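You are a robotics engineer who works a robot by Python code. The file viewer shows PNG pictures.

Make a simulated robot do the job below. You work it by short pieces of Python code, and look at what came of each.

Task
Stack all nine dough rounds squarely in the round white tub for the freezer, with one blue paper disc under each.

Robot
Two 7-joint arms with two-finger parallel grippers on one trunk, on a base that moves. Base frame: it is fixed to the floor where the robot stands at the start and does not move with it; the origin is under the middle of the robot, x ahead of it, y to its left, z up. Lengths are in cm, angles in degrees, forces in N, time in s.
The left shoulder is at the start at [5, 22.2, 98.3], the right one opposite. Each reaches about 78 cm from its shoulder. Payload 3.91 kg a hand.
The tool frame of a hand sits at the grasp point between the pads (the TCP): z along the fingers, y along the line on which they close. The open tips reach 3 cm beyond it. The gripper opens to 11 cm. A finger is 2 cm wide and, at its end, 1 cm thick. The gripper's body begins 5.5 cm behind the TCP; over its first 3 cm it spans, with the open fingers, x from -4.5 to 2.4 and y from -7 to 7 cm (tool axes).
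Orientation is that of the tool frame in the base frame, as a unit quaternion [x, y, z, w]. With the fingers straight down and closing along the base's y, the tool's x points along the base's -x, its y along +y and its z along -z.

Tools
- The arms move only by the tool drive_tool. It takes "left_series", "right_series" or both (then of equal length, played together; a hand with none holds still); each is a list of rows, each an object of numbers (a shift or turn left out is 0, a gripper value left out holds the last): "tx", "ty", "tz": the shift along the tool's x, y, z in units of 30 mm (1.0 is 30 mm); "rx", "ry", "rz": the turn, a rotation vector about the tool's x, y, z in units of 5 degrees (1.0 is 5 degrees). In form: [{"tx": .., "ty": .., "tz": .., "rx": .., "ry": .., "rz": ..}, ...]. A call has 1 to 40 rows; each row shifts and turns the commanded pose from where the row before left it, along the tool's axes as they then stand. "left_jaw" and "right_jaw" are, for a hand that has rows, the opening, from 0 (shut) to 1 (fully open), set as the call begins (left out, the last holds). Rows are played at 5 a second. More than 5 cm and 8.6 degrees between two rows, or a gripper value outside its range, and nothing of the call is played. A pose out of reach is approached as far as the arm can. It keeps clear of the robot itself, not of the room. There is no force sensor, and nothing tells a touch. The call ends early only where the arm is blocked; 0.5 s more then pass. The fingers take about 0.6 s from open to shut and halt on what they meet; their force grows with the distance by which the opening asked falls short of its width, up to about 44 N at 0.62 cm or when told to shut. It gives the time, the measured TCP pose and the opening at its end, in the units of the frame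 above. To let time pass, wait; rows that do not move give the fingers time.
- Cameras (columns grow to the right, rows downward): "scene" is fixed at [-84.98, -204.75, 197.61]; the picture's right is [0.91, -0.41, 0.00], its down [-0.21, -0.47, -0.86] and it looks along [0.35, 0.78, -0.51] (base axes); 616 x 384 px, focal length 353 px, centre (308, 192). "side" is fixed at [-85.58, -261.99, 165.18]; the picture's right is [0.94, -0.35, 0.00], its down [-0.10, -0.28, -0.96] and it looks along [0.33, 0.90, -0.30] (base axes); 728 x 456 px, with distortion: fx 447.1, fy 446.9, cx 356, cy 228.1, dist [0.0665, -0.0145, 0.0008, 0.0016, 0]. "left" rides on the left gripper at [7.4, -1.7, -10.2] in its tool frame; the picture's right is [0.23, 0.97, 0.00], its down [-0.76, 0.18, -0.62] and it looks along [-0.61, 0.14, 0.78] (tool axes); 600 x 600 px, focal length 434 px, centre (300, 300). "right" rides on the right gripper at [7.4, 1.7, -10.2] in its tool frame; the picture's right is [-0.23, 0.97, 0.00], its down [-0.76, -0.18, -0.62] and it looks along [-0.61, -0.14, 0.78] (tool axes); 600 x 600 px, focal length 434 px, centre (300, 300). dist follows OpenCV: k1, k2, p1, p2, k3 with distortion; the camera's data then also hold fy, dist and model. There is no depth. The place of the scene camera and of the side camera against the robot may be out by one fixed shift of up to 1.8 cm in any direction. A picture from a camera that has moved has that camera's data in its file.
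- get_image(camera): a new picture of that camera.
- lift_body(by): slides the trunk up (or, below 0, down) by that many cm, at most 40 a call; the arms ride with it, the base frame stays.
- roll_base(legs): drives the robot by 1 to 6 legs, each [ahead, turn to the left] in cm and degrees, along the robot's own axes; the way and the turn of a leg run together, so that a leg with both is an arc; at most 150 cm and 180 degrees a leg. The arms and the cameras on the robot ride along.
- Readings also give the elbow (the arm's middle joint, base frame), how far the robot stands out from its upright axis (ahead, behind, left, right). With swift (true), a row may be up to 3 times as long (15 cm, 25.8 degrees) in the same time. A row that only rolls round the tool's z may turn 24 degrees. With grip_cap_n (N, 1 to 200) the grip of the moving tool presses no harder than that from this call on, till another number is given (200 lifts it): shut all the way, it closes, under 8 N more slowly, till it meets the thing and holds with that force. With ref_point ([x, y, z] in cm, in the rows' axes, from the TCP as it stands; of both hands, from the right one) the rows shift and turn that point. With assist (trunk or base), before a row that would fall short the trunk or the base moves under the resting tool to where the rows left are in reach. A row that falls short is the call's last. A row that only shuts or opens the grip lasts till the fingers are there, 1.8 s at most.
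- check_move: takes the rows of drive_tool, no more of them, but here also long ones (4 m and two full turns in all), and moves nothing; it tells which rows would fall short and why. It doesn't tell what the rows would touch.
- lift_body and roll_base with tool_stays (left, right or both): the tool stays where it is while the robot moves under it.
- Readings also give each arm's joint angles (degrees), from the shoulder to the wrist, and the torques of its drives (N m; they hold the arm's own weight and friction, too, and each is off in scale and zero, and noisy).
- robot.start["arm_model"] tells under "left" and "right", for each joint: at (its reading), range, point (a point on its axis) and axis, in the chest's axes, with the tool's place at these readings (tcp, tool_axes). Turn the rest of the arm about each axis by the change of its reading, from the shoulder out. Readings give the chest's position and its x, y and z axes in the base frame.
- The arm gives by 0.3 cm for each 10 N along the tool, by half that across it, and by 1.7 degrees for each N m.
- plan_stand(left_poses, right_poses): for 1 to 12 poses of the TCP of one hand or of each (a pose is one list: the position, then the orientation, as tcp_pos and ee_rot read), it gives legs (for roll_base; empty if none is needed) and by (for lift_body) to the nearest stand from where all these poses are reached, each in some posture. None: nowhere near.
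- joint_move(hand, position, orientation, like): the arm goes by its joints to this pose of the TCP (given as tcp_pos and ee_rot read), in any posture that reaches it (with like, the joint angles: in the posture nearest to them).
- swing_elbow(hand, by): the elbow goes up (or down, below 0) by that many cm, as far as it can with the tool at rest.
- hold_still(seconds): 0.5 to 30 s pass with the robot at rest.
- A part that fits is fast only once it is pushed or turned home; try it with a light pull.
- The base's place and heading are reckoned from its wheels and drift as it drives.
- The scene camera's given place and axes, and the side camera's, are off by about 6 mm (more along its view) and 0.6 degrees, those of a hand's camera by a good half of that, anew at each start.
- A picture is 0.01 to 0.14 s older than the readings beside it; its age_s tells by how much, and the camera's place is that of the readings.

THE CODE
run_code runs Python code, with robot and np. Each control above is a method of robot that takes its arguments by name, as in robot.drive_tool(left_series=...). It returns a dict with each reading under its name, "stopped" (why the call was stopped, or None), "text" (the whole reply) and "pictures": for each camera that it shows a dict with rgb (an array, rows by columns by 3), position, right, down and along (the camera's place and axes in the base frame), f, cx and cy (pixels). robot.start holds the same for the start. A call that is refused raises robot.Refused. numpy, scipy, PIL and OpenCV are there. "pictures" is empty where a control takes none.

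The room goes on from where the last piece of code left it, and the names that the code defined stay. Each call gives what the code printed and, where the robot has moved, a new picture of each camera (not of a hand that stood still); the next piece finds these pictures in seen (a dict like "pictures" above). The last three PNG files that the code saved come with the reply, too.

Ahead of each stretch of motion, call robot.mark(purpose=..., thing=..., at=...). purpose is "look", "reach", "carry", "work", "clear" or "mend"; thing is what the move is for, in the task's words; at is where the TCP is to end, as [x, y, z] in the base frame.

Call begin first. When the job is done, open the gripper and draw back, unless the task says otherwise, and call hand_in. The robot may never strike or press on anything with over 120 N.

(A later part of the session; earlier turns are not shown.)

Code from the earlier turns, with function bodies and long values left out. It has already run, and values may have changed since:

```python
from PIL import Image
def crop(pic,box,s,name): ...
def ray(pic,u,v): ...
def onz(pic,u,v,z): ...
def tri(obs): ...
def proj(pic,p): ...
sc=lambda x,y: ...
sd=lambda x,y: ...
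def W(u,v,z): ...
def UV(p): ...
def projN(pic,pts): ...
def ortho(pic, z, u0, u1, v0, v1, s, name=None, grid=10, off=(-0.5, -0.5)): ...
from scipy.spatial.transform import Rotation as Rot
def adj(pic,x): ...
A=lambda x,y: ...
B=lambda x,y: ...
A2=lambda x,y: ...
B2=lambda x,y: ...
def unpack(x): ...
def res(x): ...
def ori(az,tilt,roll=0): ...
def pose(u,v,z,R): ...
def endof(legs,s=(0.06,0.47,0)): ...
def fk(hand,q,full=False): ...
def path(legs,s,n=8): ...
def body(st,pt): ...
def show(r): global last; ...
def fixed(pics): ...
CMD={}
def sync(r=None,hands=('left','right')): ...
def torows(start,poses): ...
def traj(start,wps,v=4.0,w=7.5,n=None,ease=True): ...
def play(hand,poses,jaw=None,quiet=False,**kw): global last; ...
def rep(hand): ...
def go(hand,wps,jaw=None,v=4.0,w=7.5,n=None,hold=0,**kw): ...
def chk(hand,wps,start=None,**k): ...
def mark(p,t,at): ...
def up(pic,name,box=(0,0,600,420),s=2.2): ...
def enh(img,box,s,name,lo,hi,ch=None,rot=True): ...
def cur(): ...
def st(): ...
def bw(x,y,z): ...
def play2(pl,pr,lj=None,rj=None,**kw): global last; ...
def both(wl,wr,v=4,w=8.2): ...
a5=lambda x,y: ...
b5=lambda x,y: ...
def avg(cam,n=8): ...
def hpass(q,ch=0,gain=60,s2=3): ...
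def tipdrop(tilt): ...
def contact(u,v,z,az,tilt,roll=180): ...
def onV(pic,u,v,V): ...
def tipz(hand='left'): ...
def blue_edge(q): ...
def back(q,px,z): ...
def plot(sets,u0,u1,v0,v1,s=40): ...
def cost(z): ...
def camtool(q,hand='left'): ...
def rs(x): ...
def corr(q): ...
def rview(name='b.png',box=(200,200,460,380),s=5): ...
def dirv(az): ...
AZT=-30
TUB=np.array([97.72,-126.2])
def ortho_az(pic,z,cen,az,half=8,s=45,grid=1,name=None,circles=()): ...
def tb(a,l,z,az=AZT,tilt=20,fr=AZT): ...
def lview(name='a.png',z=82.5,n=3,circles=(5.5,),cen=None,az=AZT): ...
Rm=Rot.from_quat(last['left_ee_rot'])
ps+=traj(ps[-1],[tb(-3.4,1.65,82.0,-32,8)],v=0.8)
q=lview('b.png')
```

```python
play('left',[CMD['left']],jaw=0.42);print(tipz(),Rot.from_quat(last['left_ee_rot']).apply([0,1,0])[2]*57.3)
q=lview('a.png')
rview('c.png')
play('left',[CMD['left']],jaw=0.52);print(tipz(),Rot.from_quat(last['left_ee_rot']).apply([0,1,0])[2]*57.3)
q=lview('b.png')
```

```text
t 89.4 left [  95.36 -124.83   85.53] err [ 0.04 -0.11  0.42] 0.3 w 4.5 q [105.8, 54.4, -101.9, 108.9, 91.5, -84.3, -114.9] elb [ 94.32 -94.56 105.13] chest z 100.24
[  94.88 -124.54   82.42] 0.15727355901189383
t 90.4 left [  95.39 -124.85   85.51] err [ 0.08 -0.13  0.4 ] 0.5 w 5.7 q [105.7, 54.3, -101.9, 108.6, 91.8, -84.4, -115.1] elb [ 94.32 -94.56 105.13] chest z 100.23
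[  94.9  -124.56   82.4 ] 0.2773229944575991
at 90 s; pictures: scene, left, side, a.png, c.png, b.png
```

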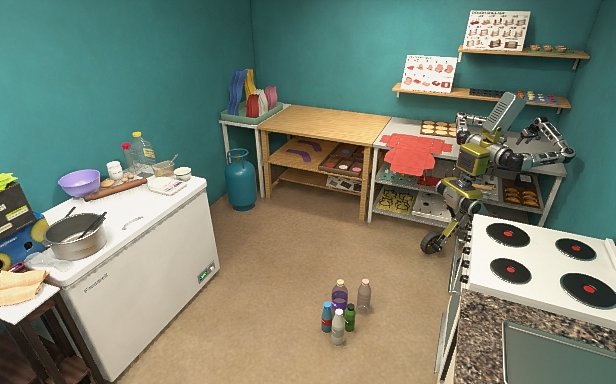

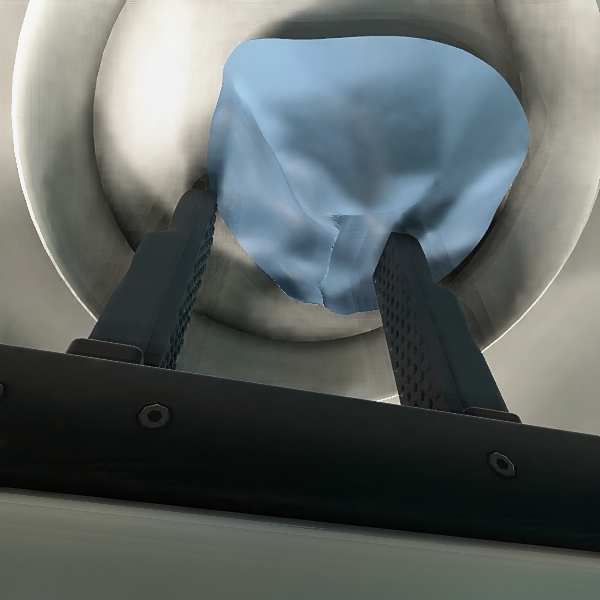

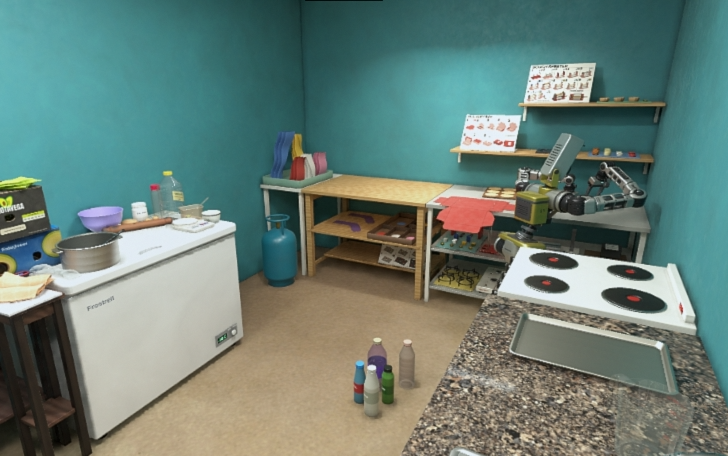

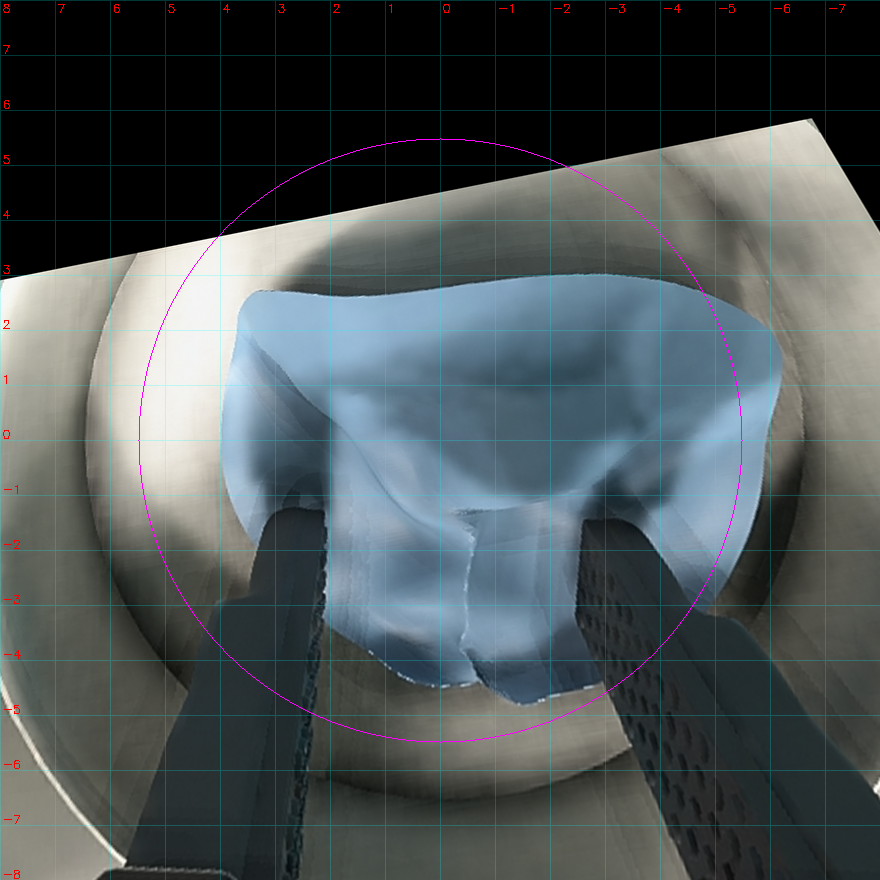

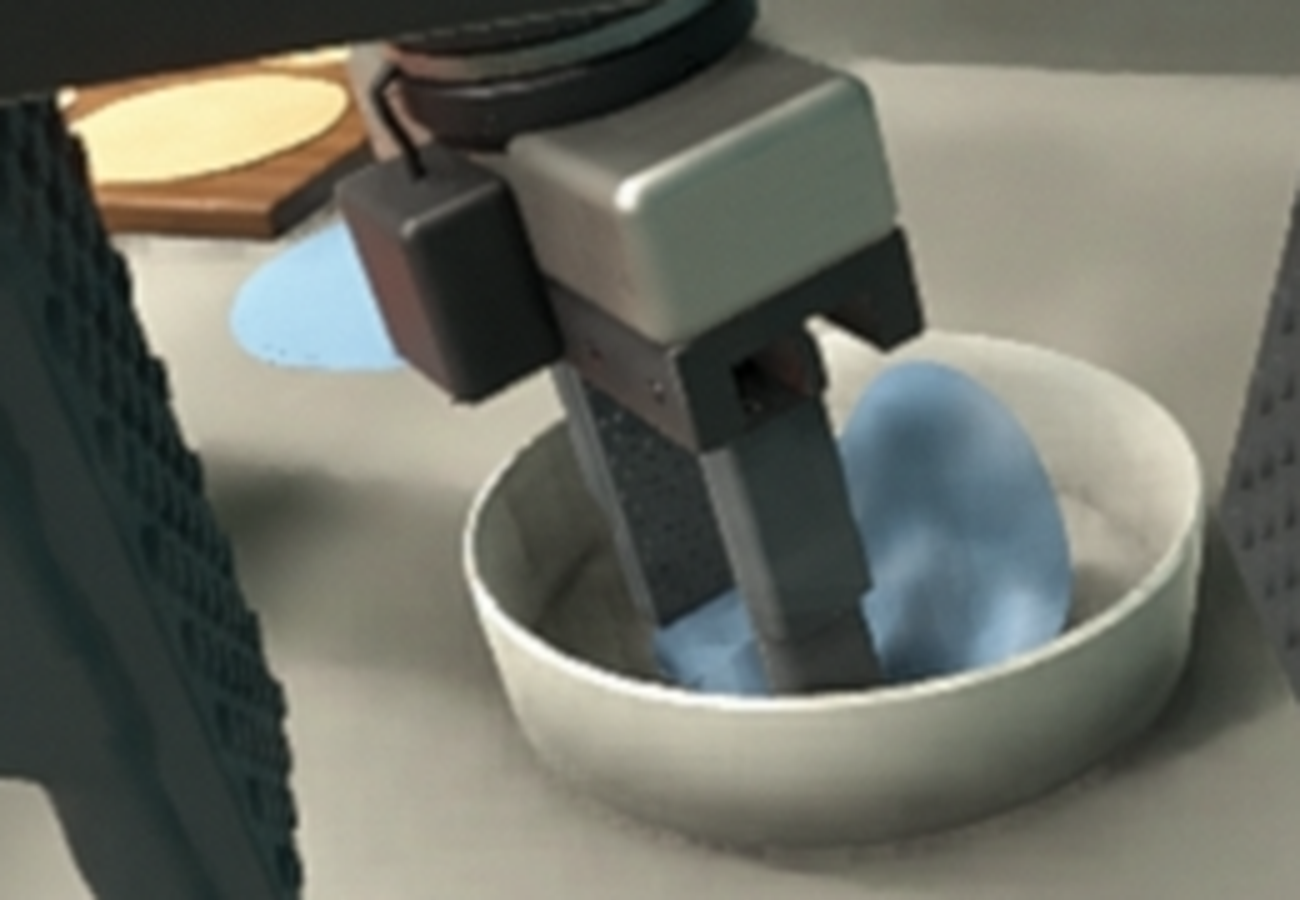

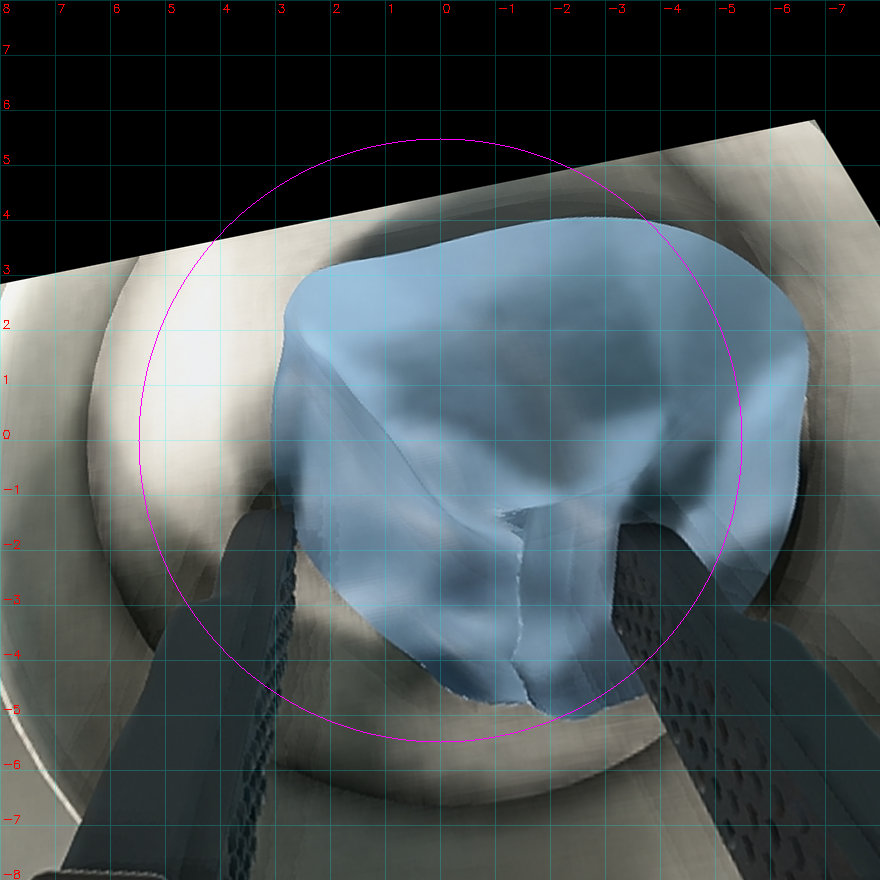

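```python
go('left',[tb(-3.8,-0.3,87,-32,12)],v=1.5)
q=lview('a.png',n=6)
enh(q['f32'],(250,130,430,300),7,'b.png',40,220,rot=False)
qr=avg('right',6);up(qr,'c.png',(215,220,375,320),8)
```

```text
t 91.9 left [  94.61 -124.86   90.24] err [ 0.03 -0.11  0.1 ] 0.3 w 5.73 q [110.3, 54.6, -98.2, 111.4, 93.0, -88.9, -113.1] elb [ 93.94 -93.85 106.68] chest z 100.23
at 92 s; pictures: scene, left, side, a.png, b.png, c.png
```

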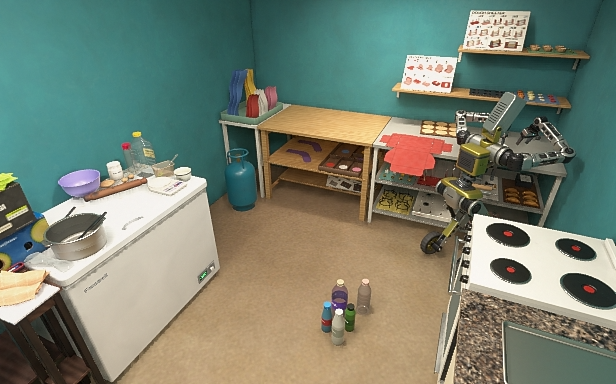

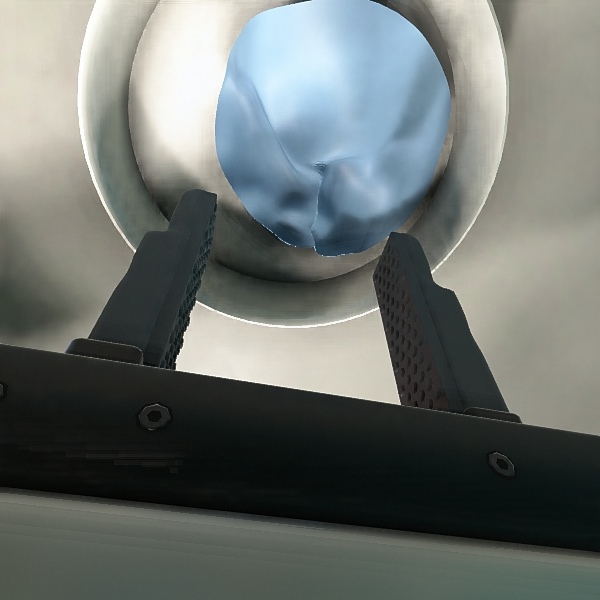

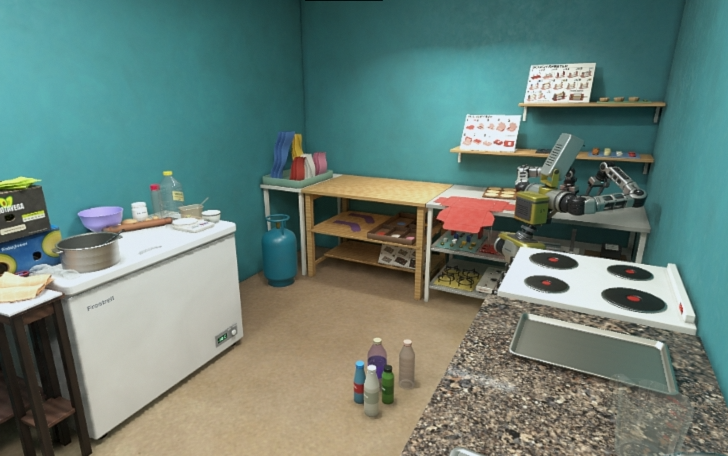

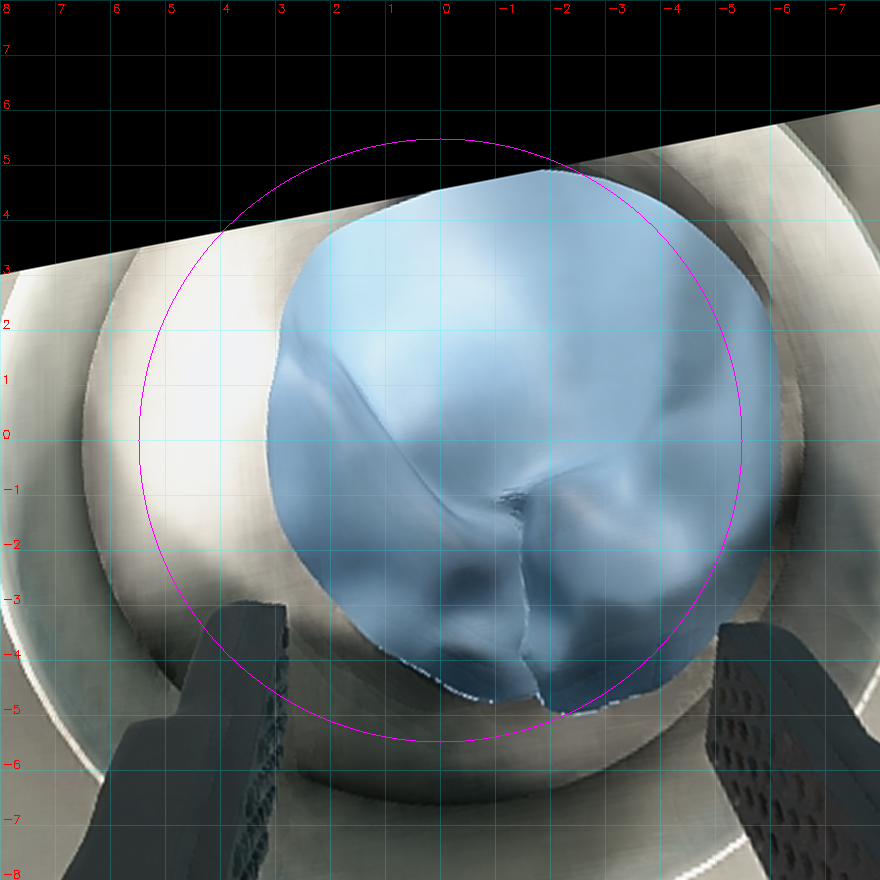

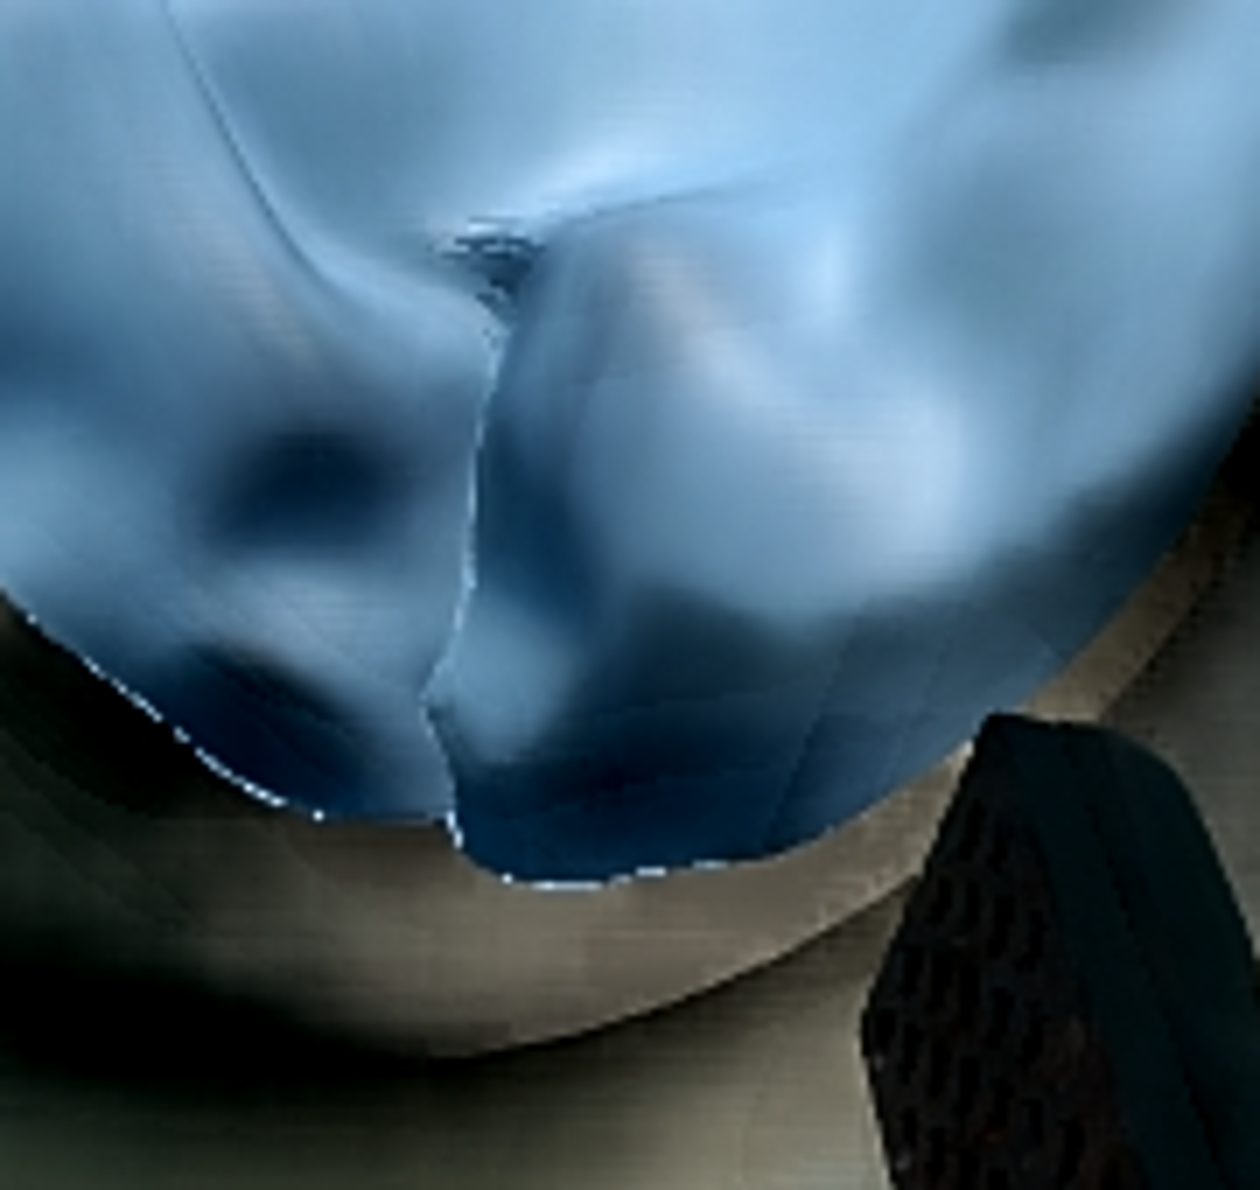

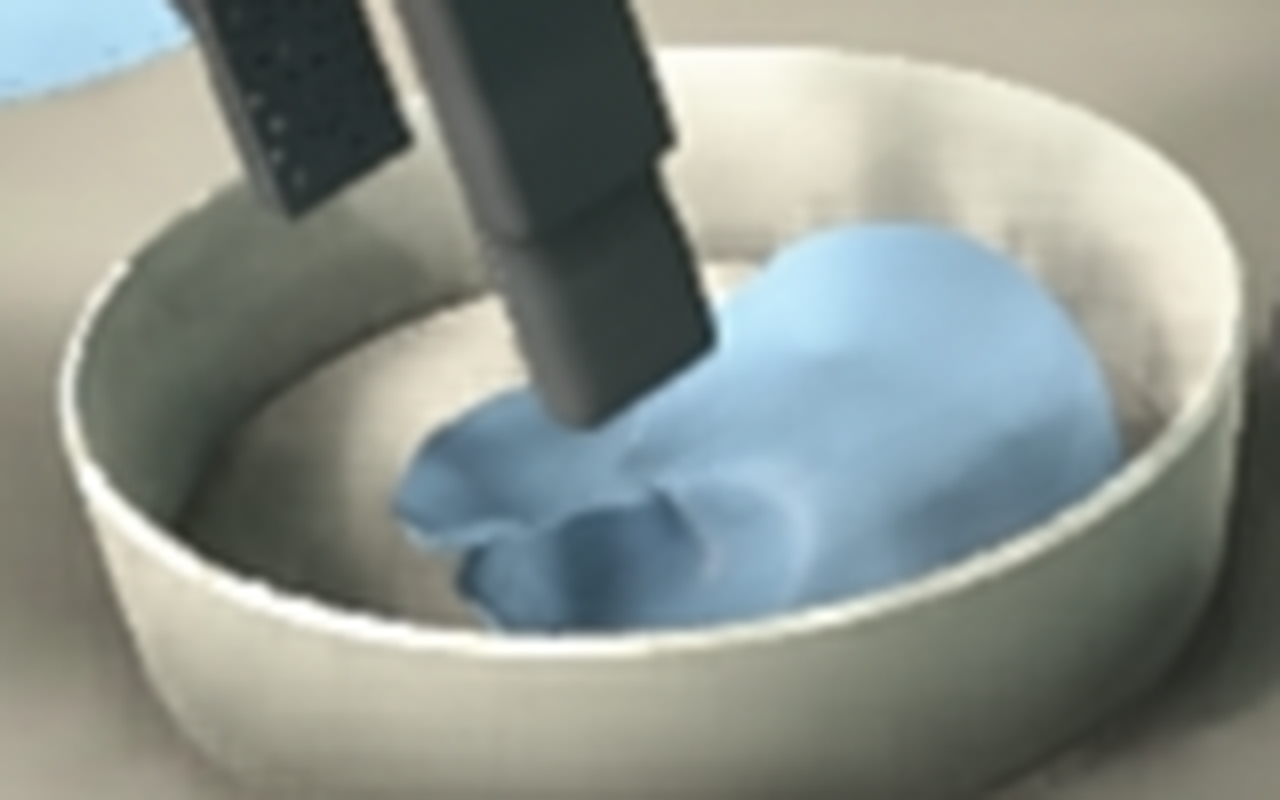

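```python
def lev(): return round(float(Rot.from_quat(last['left_ee_rot']).apply([0,1,0])[2]*57.3),2)
mark('mend','blue paper disc',tb(-4.2,0,81.8)[0])
ps=traj(CMD['left'],[tb(-4.1,-1.5,84.5,-31,2)],v=1.5,w=4)
ps+=traj(ps[-1],[tb(-4.1,-1.5,81.8,-31,2)],v=0.8)
play('left',ps,jaw=0.09);print(tipz(),last['left_joint torques'],lev())
q=lview('a.png')
go('left',[tb(-4.3,0.0,81.8,-31,2)],v=0.6)
ims=[]
for j in(0.17,0.25,0.33):
    play('left',[CMD['left']],jaw=j);print(tipz(),lev())
    ims.append(ortho_az(corr(avg('left',2)),82.5,TUB,AZT,7,33))
Image.fromarray(np.hstack(ims)).save('b.png')
```

```text
t 93.8 left [  94.23 -126.08   85.48] err [ 0.04 -0.17  0.65] 0.6 w 1.04 q [103.5, 50.3, -100.2, 103.9, 96.5, -86.9, -115.4] elb [ 94.66 -96.74 104.97] chest z 100.66
[  93.46 -125.65   82.44] [4.99, -1.33, 2.73, -0.39, -0.12, 0.27, -0.13] 0.44
t 95.0 left [  94.63 -124.8    85.54] err [-0.13 -0.28  0.71] 0.6 w 0.99 q [103.5, 52.9, -100.0, 105.2, 96.3, -87.1, -116.7] elb [ 94.27 -95.34 104.91] chest z 100.64
t 95.5 left [  94.69 -124.75   85.63] err [-0.08 -0.24  0.8 ] 0.5 w 1.83 q [103.5, 52.9, -100.0, 105.1, 96.5, -87.3, -116.9] elb [ 94.27 -95.34 104.91] chest z 100.64
[  93.92 -124.32   82.59] 0.45
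t 96.1 left [  94.72 -124.71   85.62] err [-0.04 -0.2   0.79] 0.2 w 2.69 q [103.6, 52.7, -100.1, 105.0, 96.2, -87.7, -116.6] elb [ 94.44 -95.68 104.87] chest z 100.64
[  93.96 -124.26   82.58] -0.02
t 96.5 left [  94.83 -124.65   85.51] err [ 0.07 -0.14  0.68] 0.5 w 3.61 q [103.5, 53.0, -100.1, 105.3, 96.1, -87.4, -116.6] elb [ 94.54 -95.46 105.  ] chest z 100.64
[  94.08 -124.21   82.47] 0.23
at 97 s; pictures: scene, left, side, a.png, b.png
```

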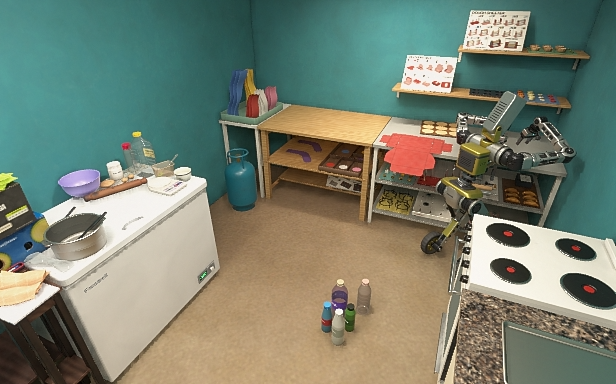

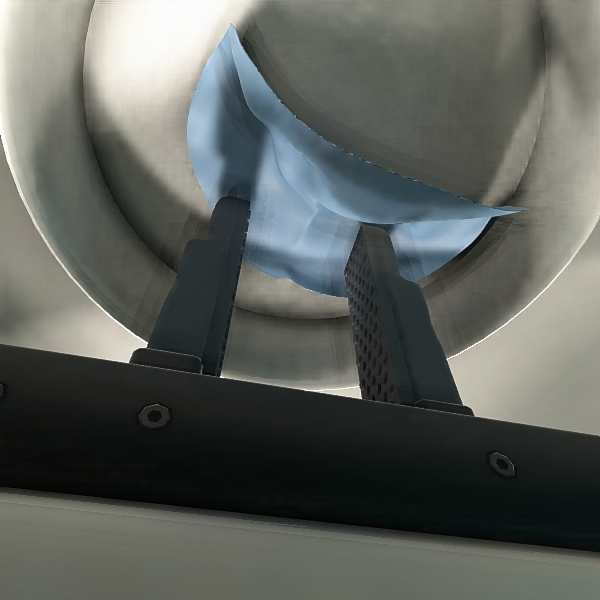

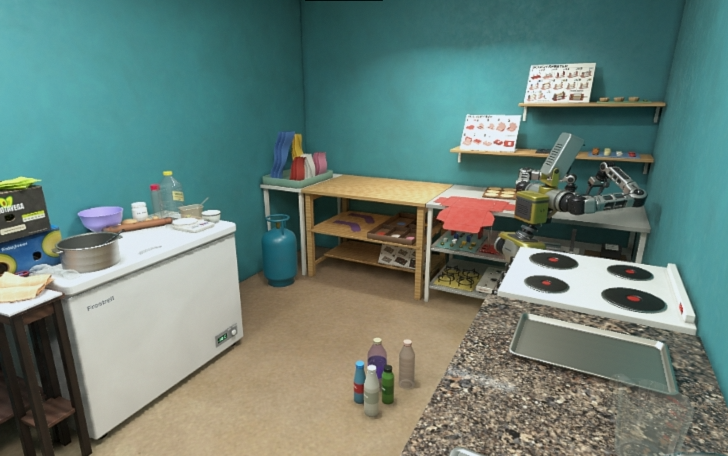

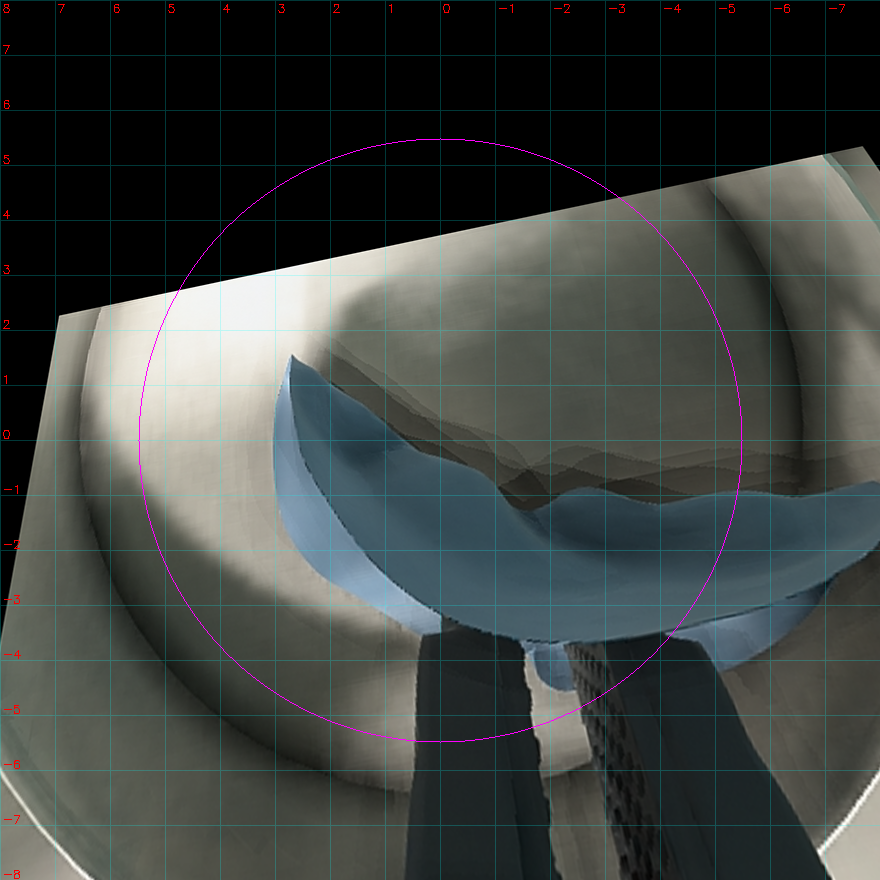

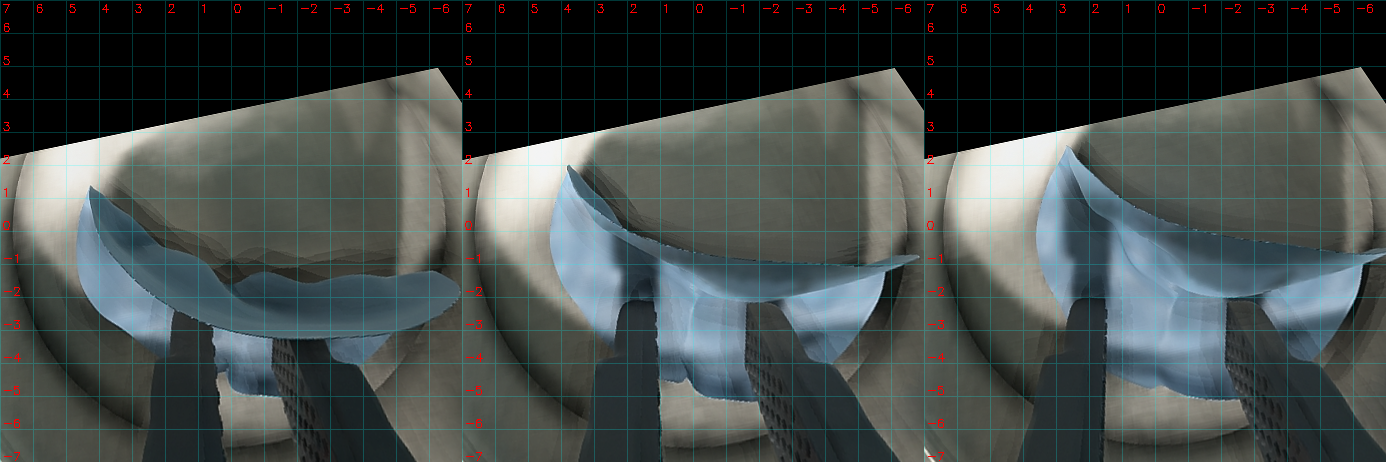

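```python
q=avg('left',6);enh(q['f32'],(200,150,420,320),6,'c.png',40,220,rot=False)
go('left',[tb(-4.0,0,87,-31,10)],v=1.5)
q=lview('a.png',n=6)
qr=avg('right',6);up(qr,'b.png',(215,220,375,320),8)
```

```text
t 97.8 left [  94.67 -124.55   90.31] err [ 0.02 -0.11  0.18] 0.3 w 3.7 q [109.9, 54.8, -98.2, 110.1, 94.5, -89.5, -113.5] elb [ 94.03 -94.17 106.66] chest z 100.52
at 98 s; pictures: scene, left, side, c.png, a.png, b.png
```

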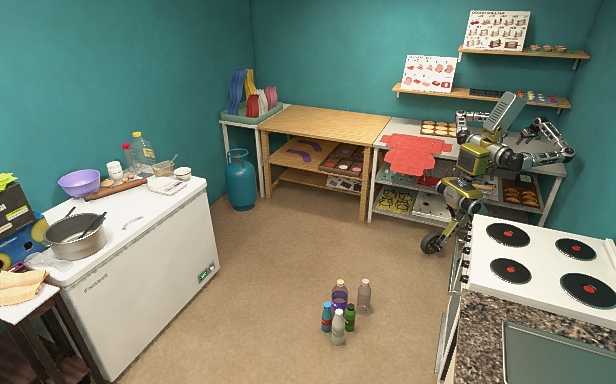

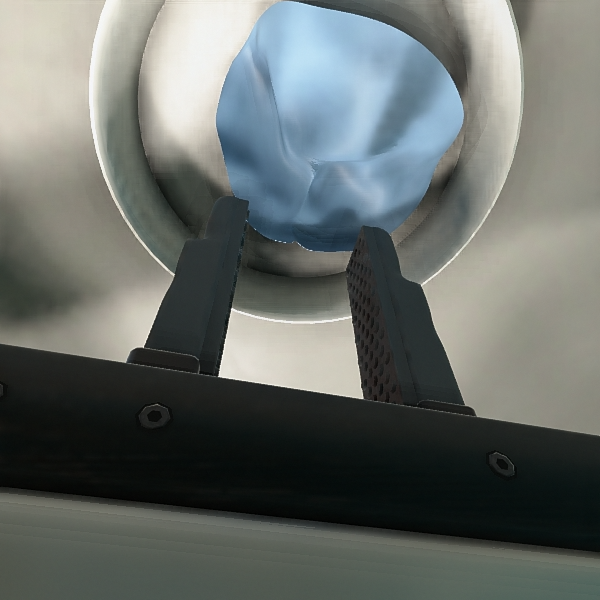

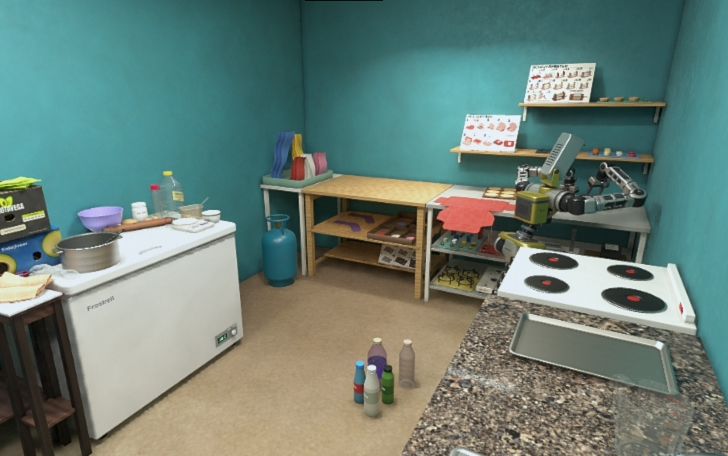

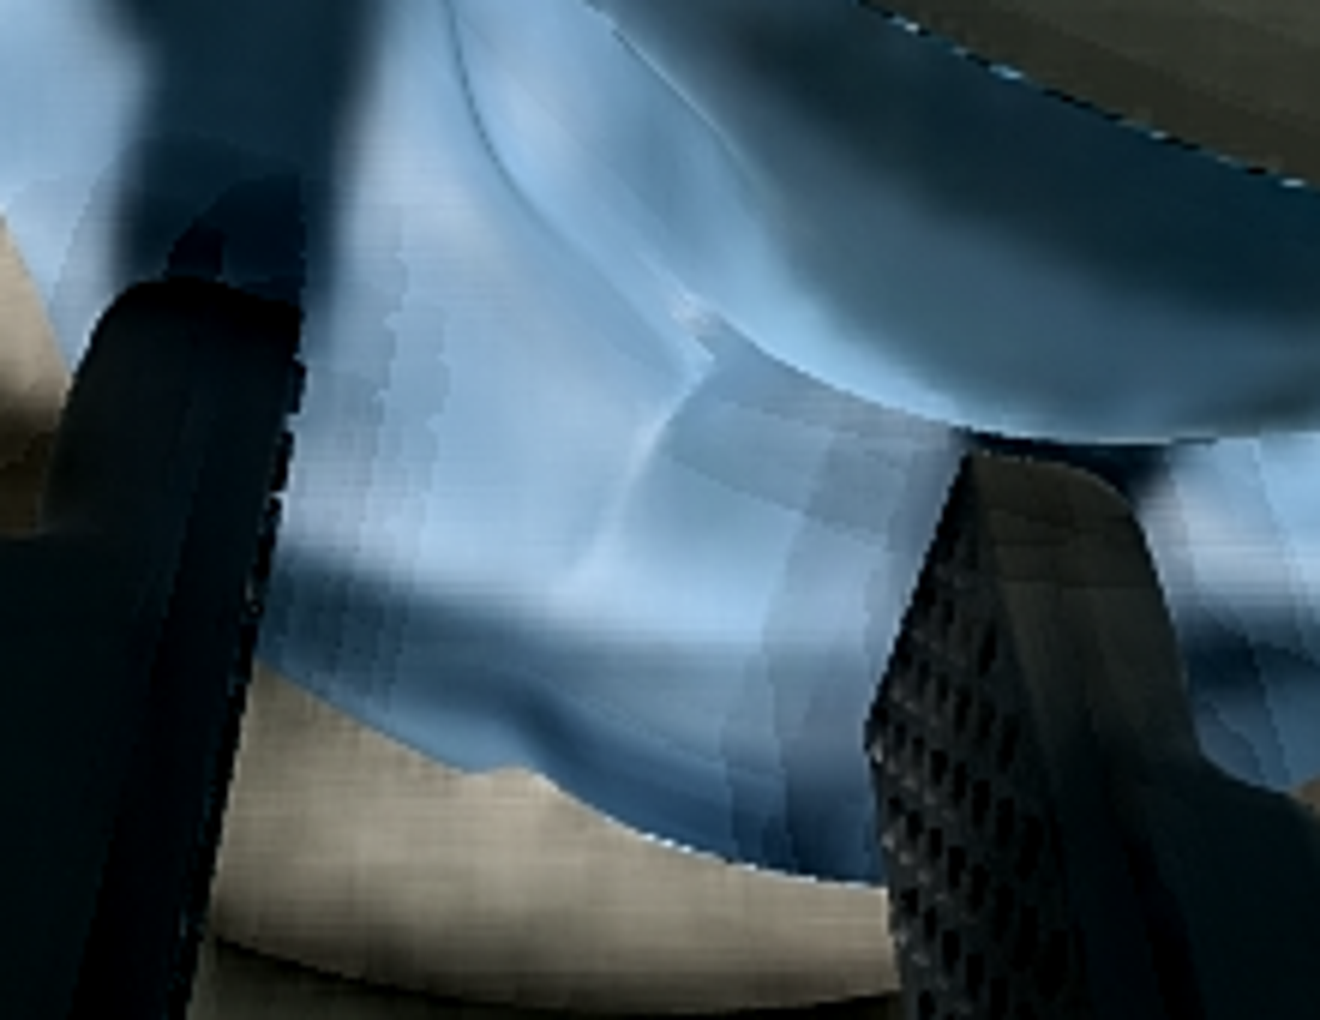

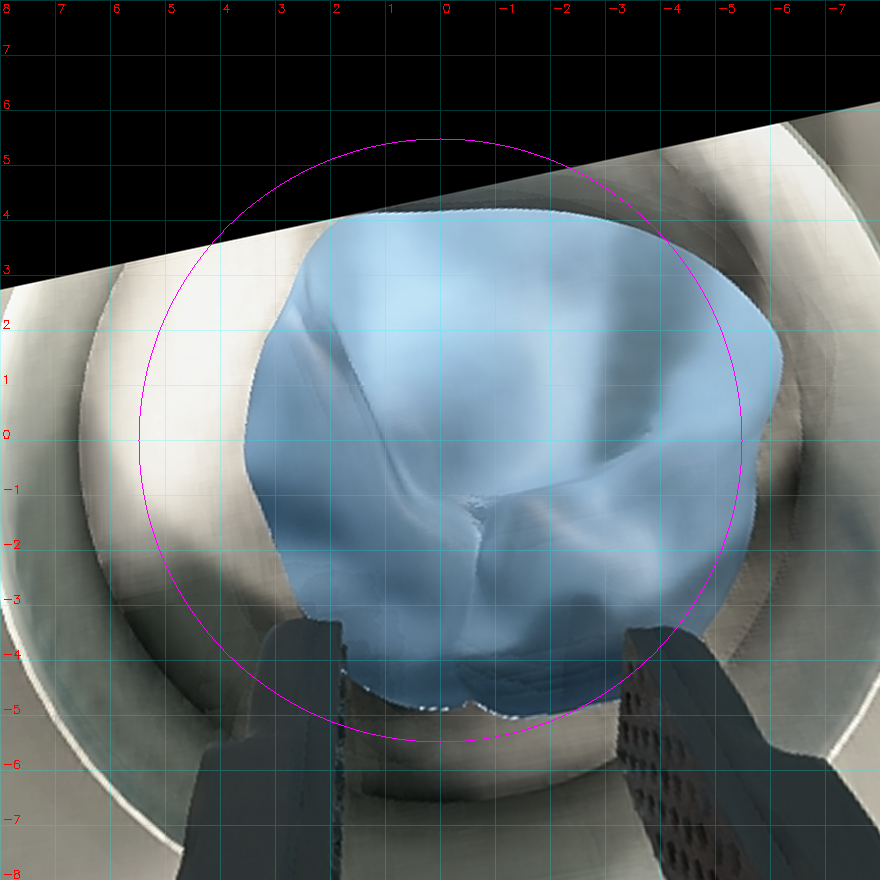

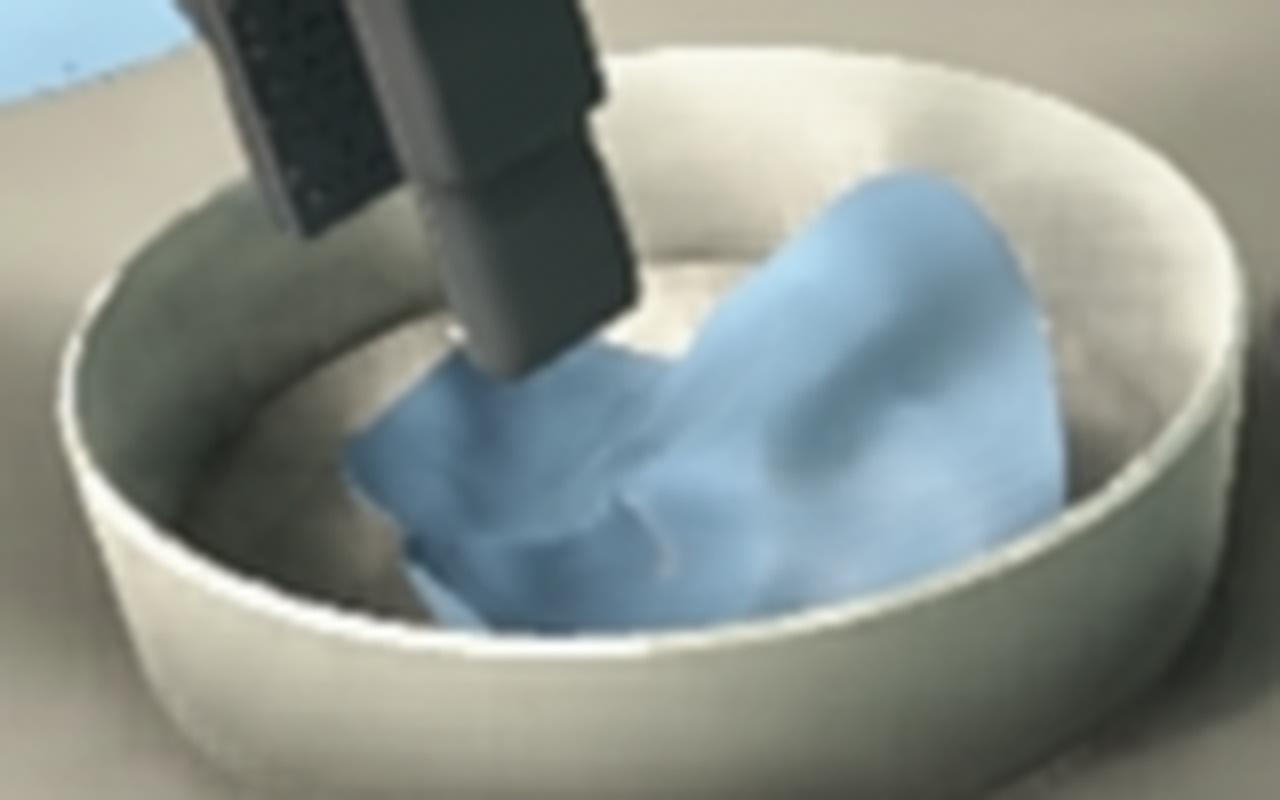

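```python
mark('mend','blue paper disc',tb(-3.7,0,81.5)[0])
ps=traj(CMD['left'],[tb(-3.6,-0.55,84.5,-32,1)],v=1.5,w=4)
ps+=traj(ps[-1],[tb(-3.6,-0.55,81.5,-32,1)],v=0.8)
play('left',ps,jaw=0.11);print(tipz(),last['left_joint torques'],lev())
ims=[ortho_az(corr(avg('left',2)),82.5,TUB,AZT,7,33)]
for j in(0.16,0.21,0.26,0.31,0.36):
    play('left',[CMD['left']],jaw=j,quiet=True);print(last['left_width'],tipz(),lev())
    ims.append(ortho_az(corr(avg('left',2)),82.5,TUB,AZT,7,33))
Image.fromarray(np.vstack([np.hstack(ims[:3]),np.hstack(ims[3:])])).save('b.png')
```

```text
t 99.9 left [  95.24 -125.67   85.33] err [ 0.11 -0.29  0.81] 0.6 w 1.17 q [104.8, 50.7, -101.7, 102.1, 97.9, -87.0, -118.6] elb [ 94.17 -96.23 105.38] chest z 100.36
[  94.46 -125.19   82.3 ] [3.06, -0.61, 1.35, 0.71, 0.14, 0.41, 0.0] 0.14
1.66 [  94.35 -125.17   82.44] 0.11
2.23 [  94.34 -125.23   82.44] 0.11
2.69 [  94.3  -125.33   82.5 ] 0.11
3.35 [  94.26 -125.32   82.51] 0.36
3.83 [  94.3  -125.3    82.51] 0.32
at 103 s; pictures: scene, left, side, b.png
```

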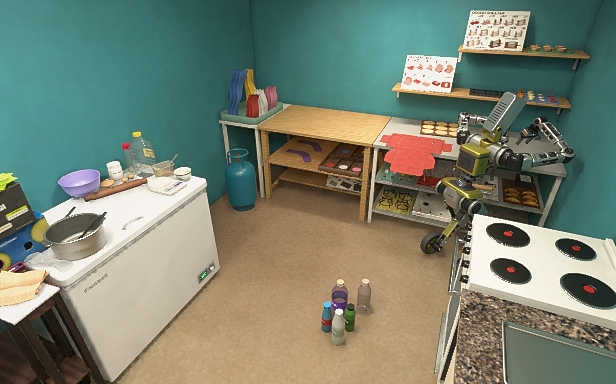

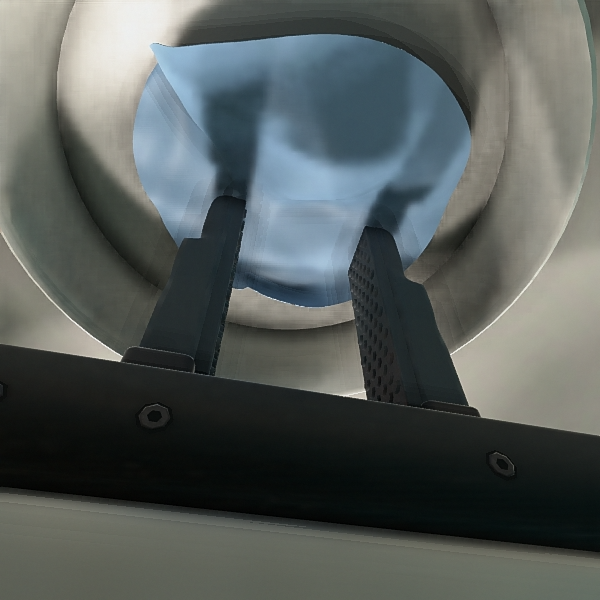

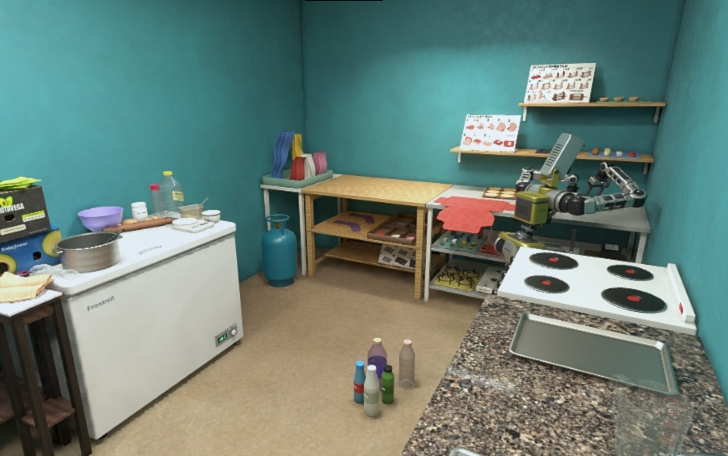

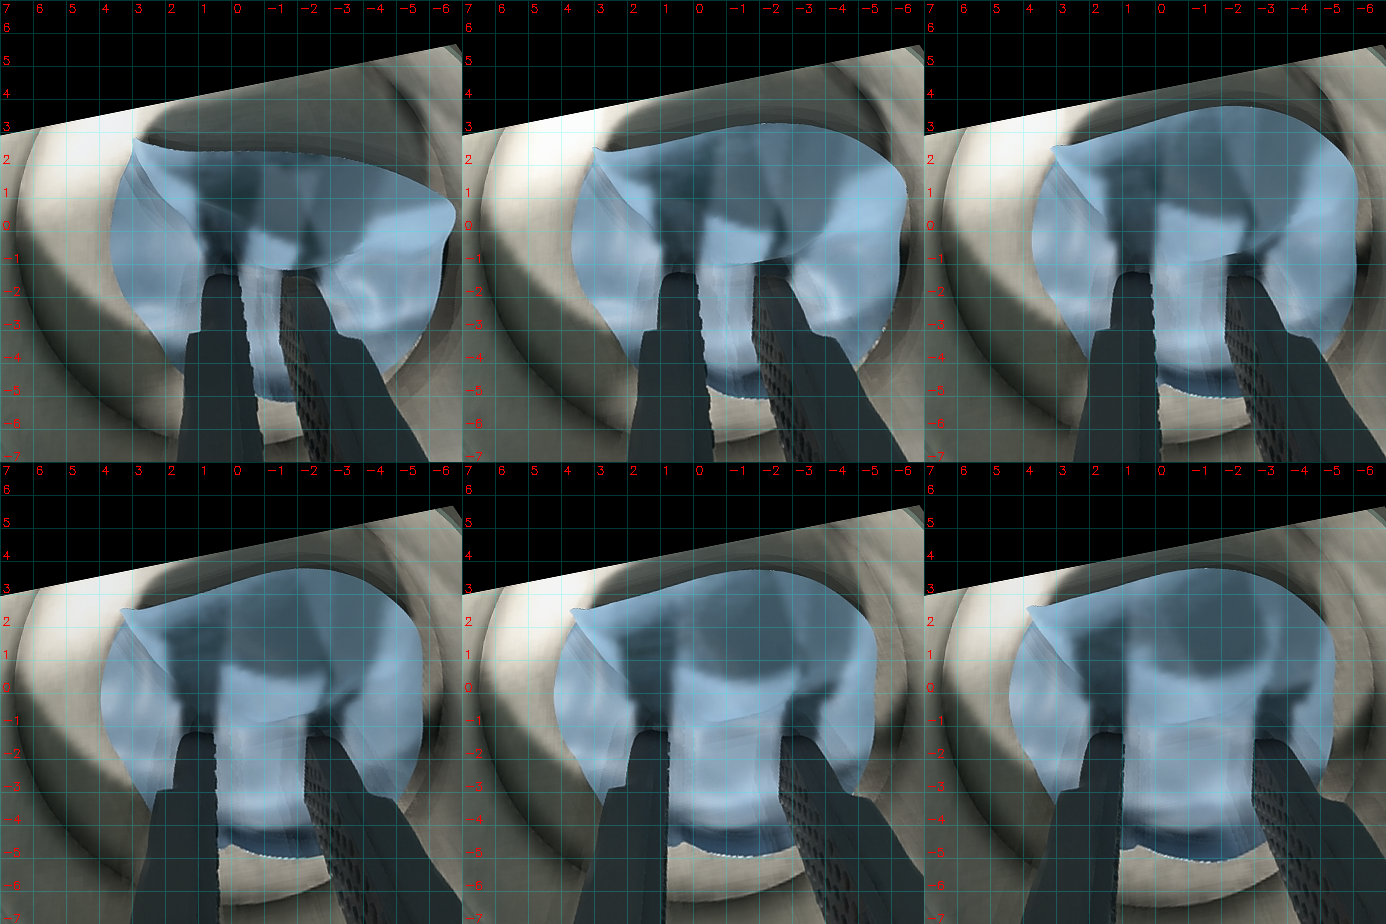

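```python
go('left',[tb(-3.6,-0.4,85.5,-36,1)],v=1.2)
q=lview('a.png',n=4)
```

```text
t 104.4 left [  95.2  -125.55   88.62] err [ 0.03 -0.24  0.1 ] 0.3 w 3.93 q [107.2, 50.5, -98.9, 100.8, 100.7, -91.7, -123.2] elb [ 94.38 -96.32 105.91] chest z 100.35
at 104 s; pictures: scene, left, side, a.png
```

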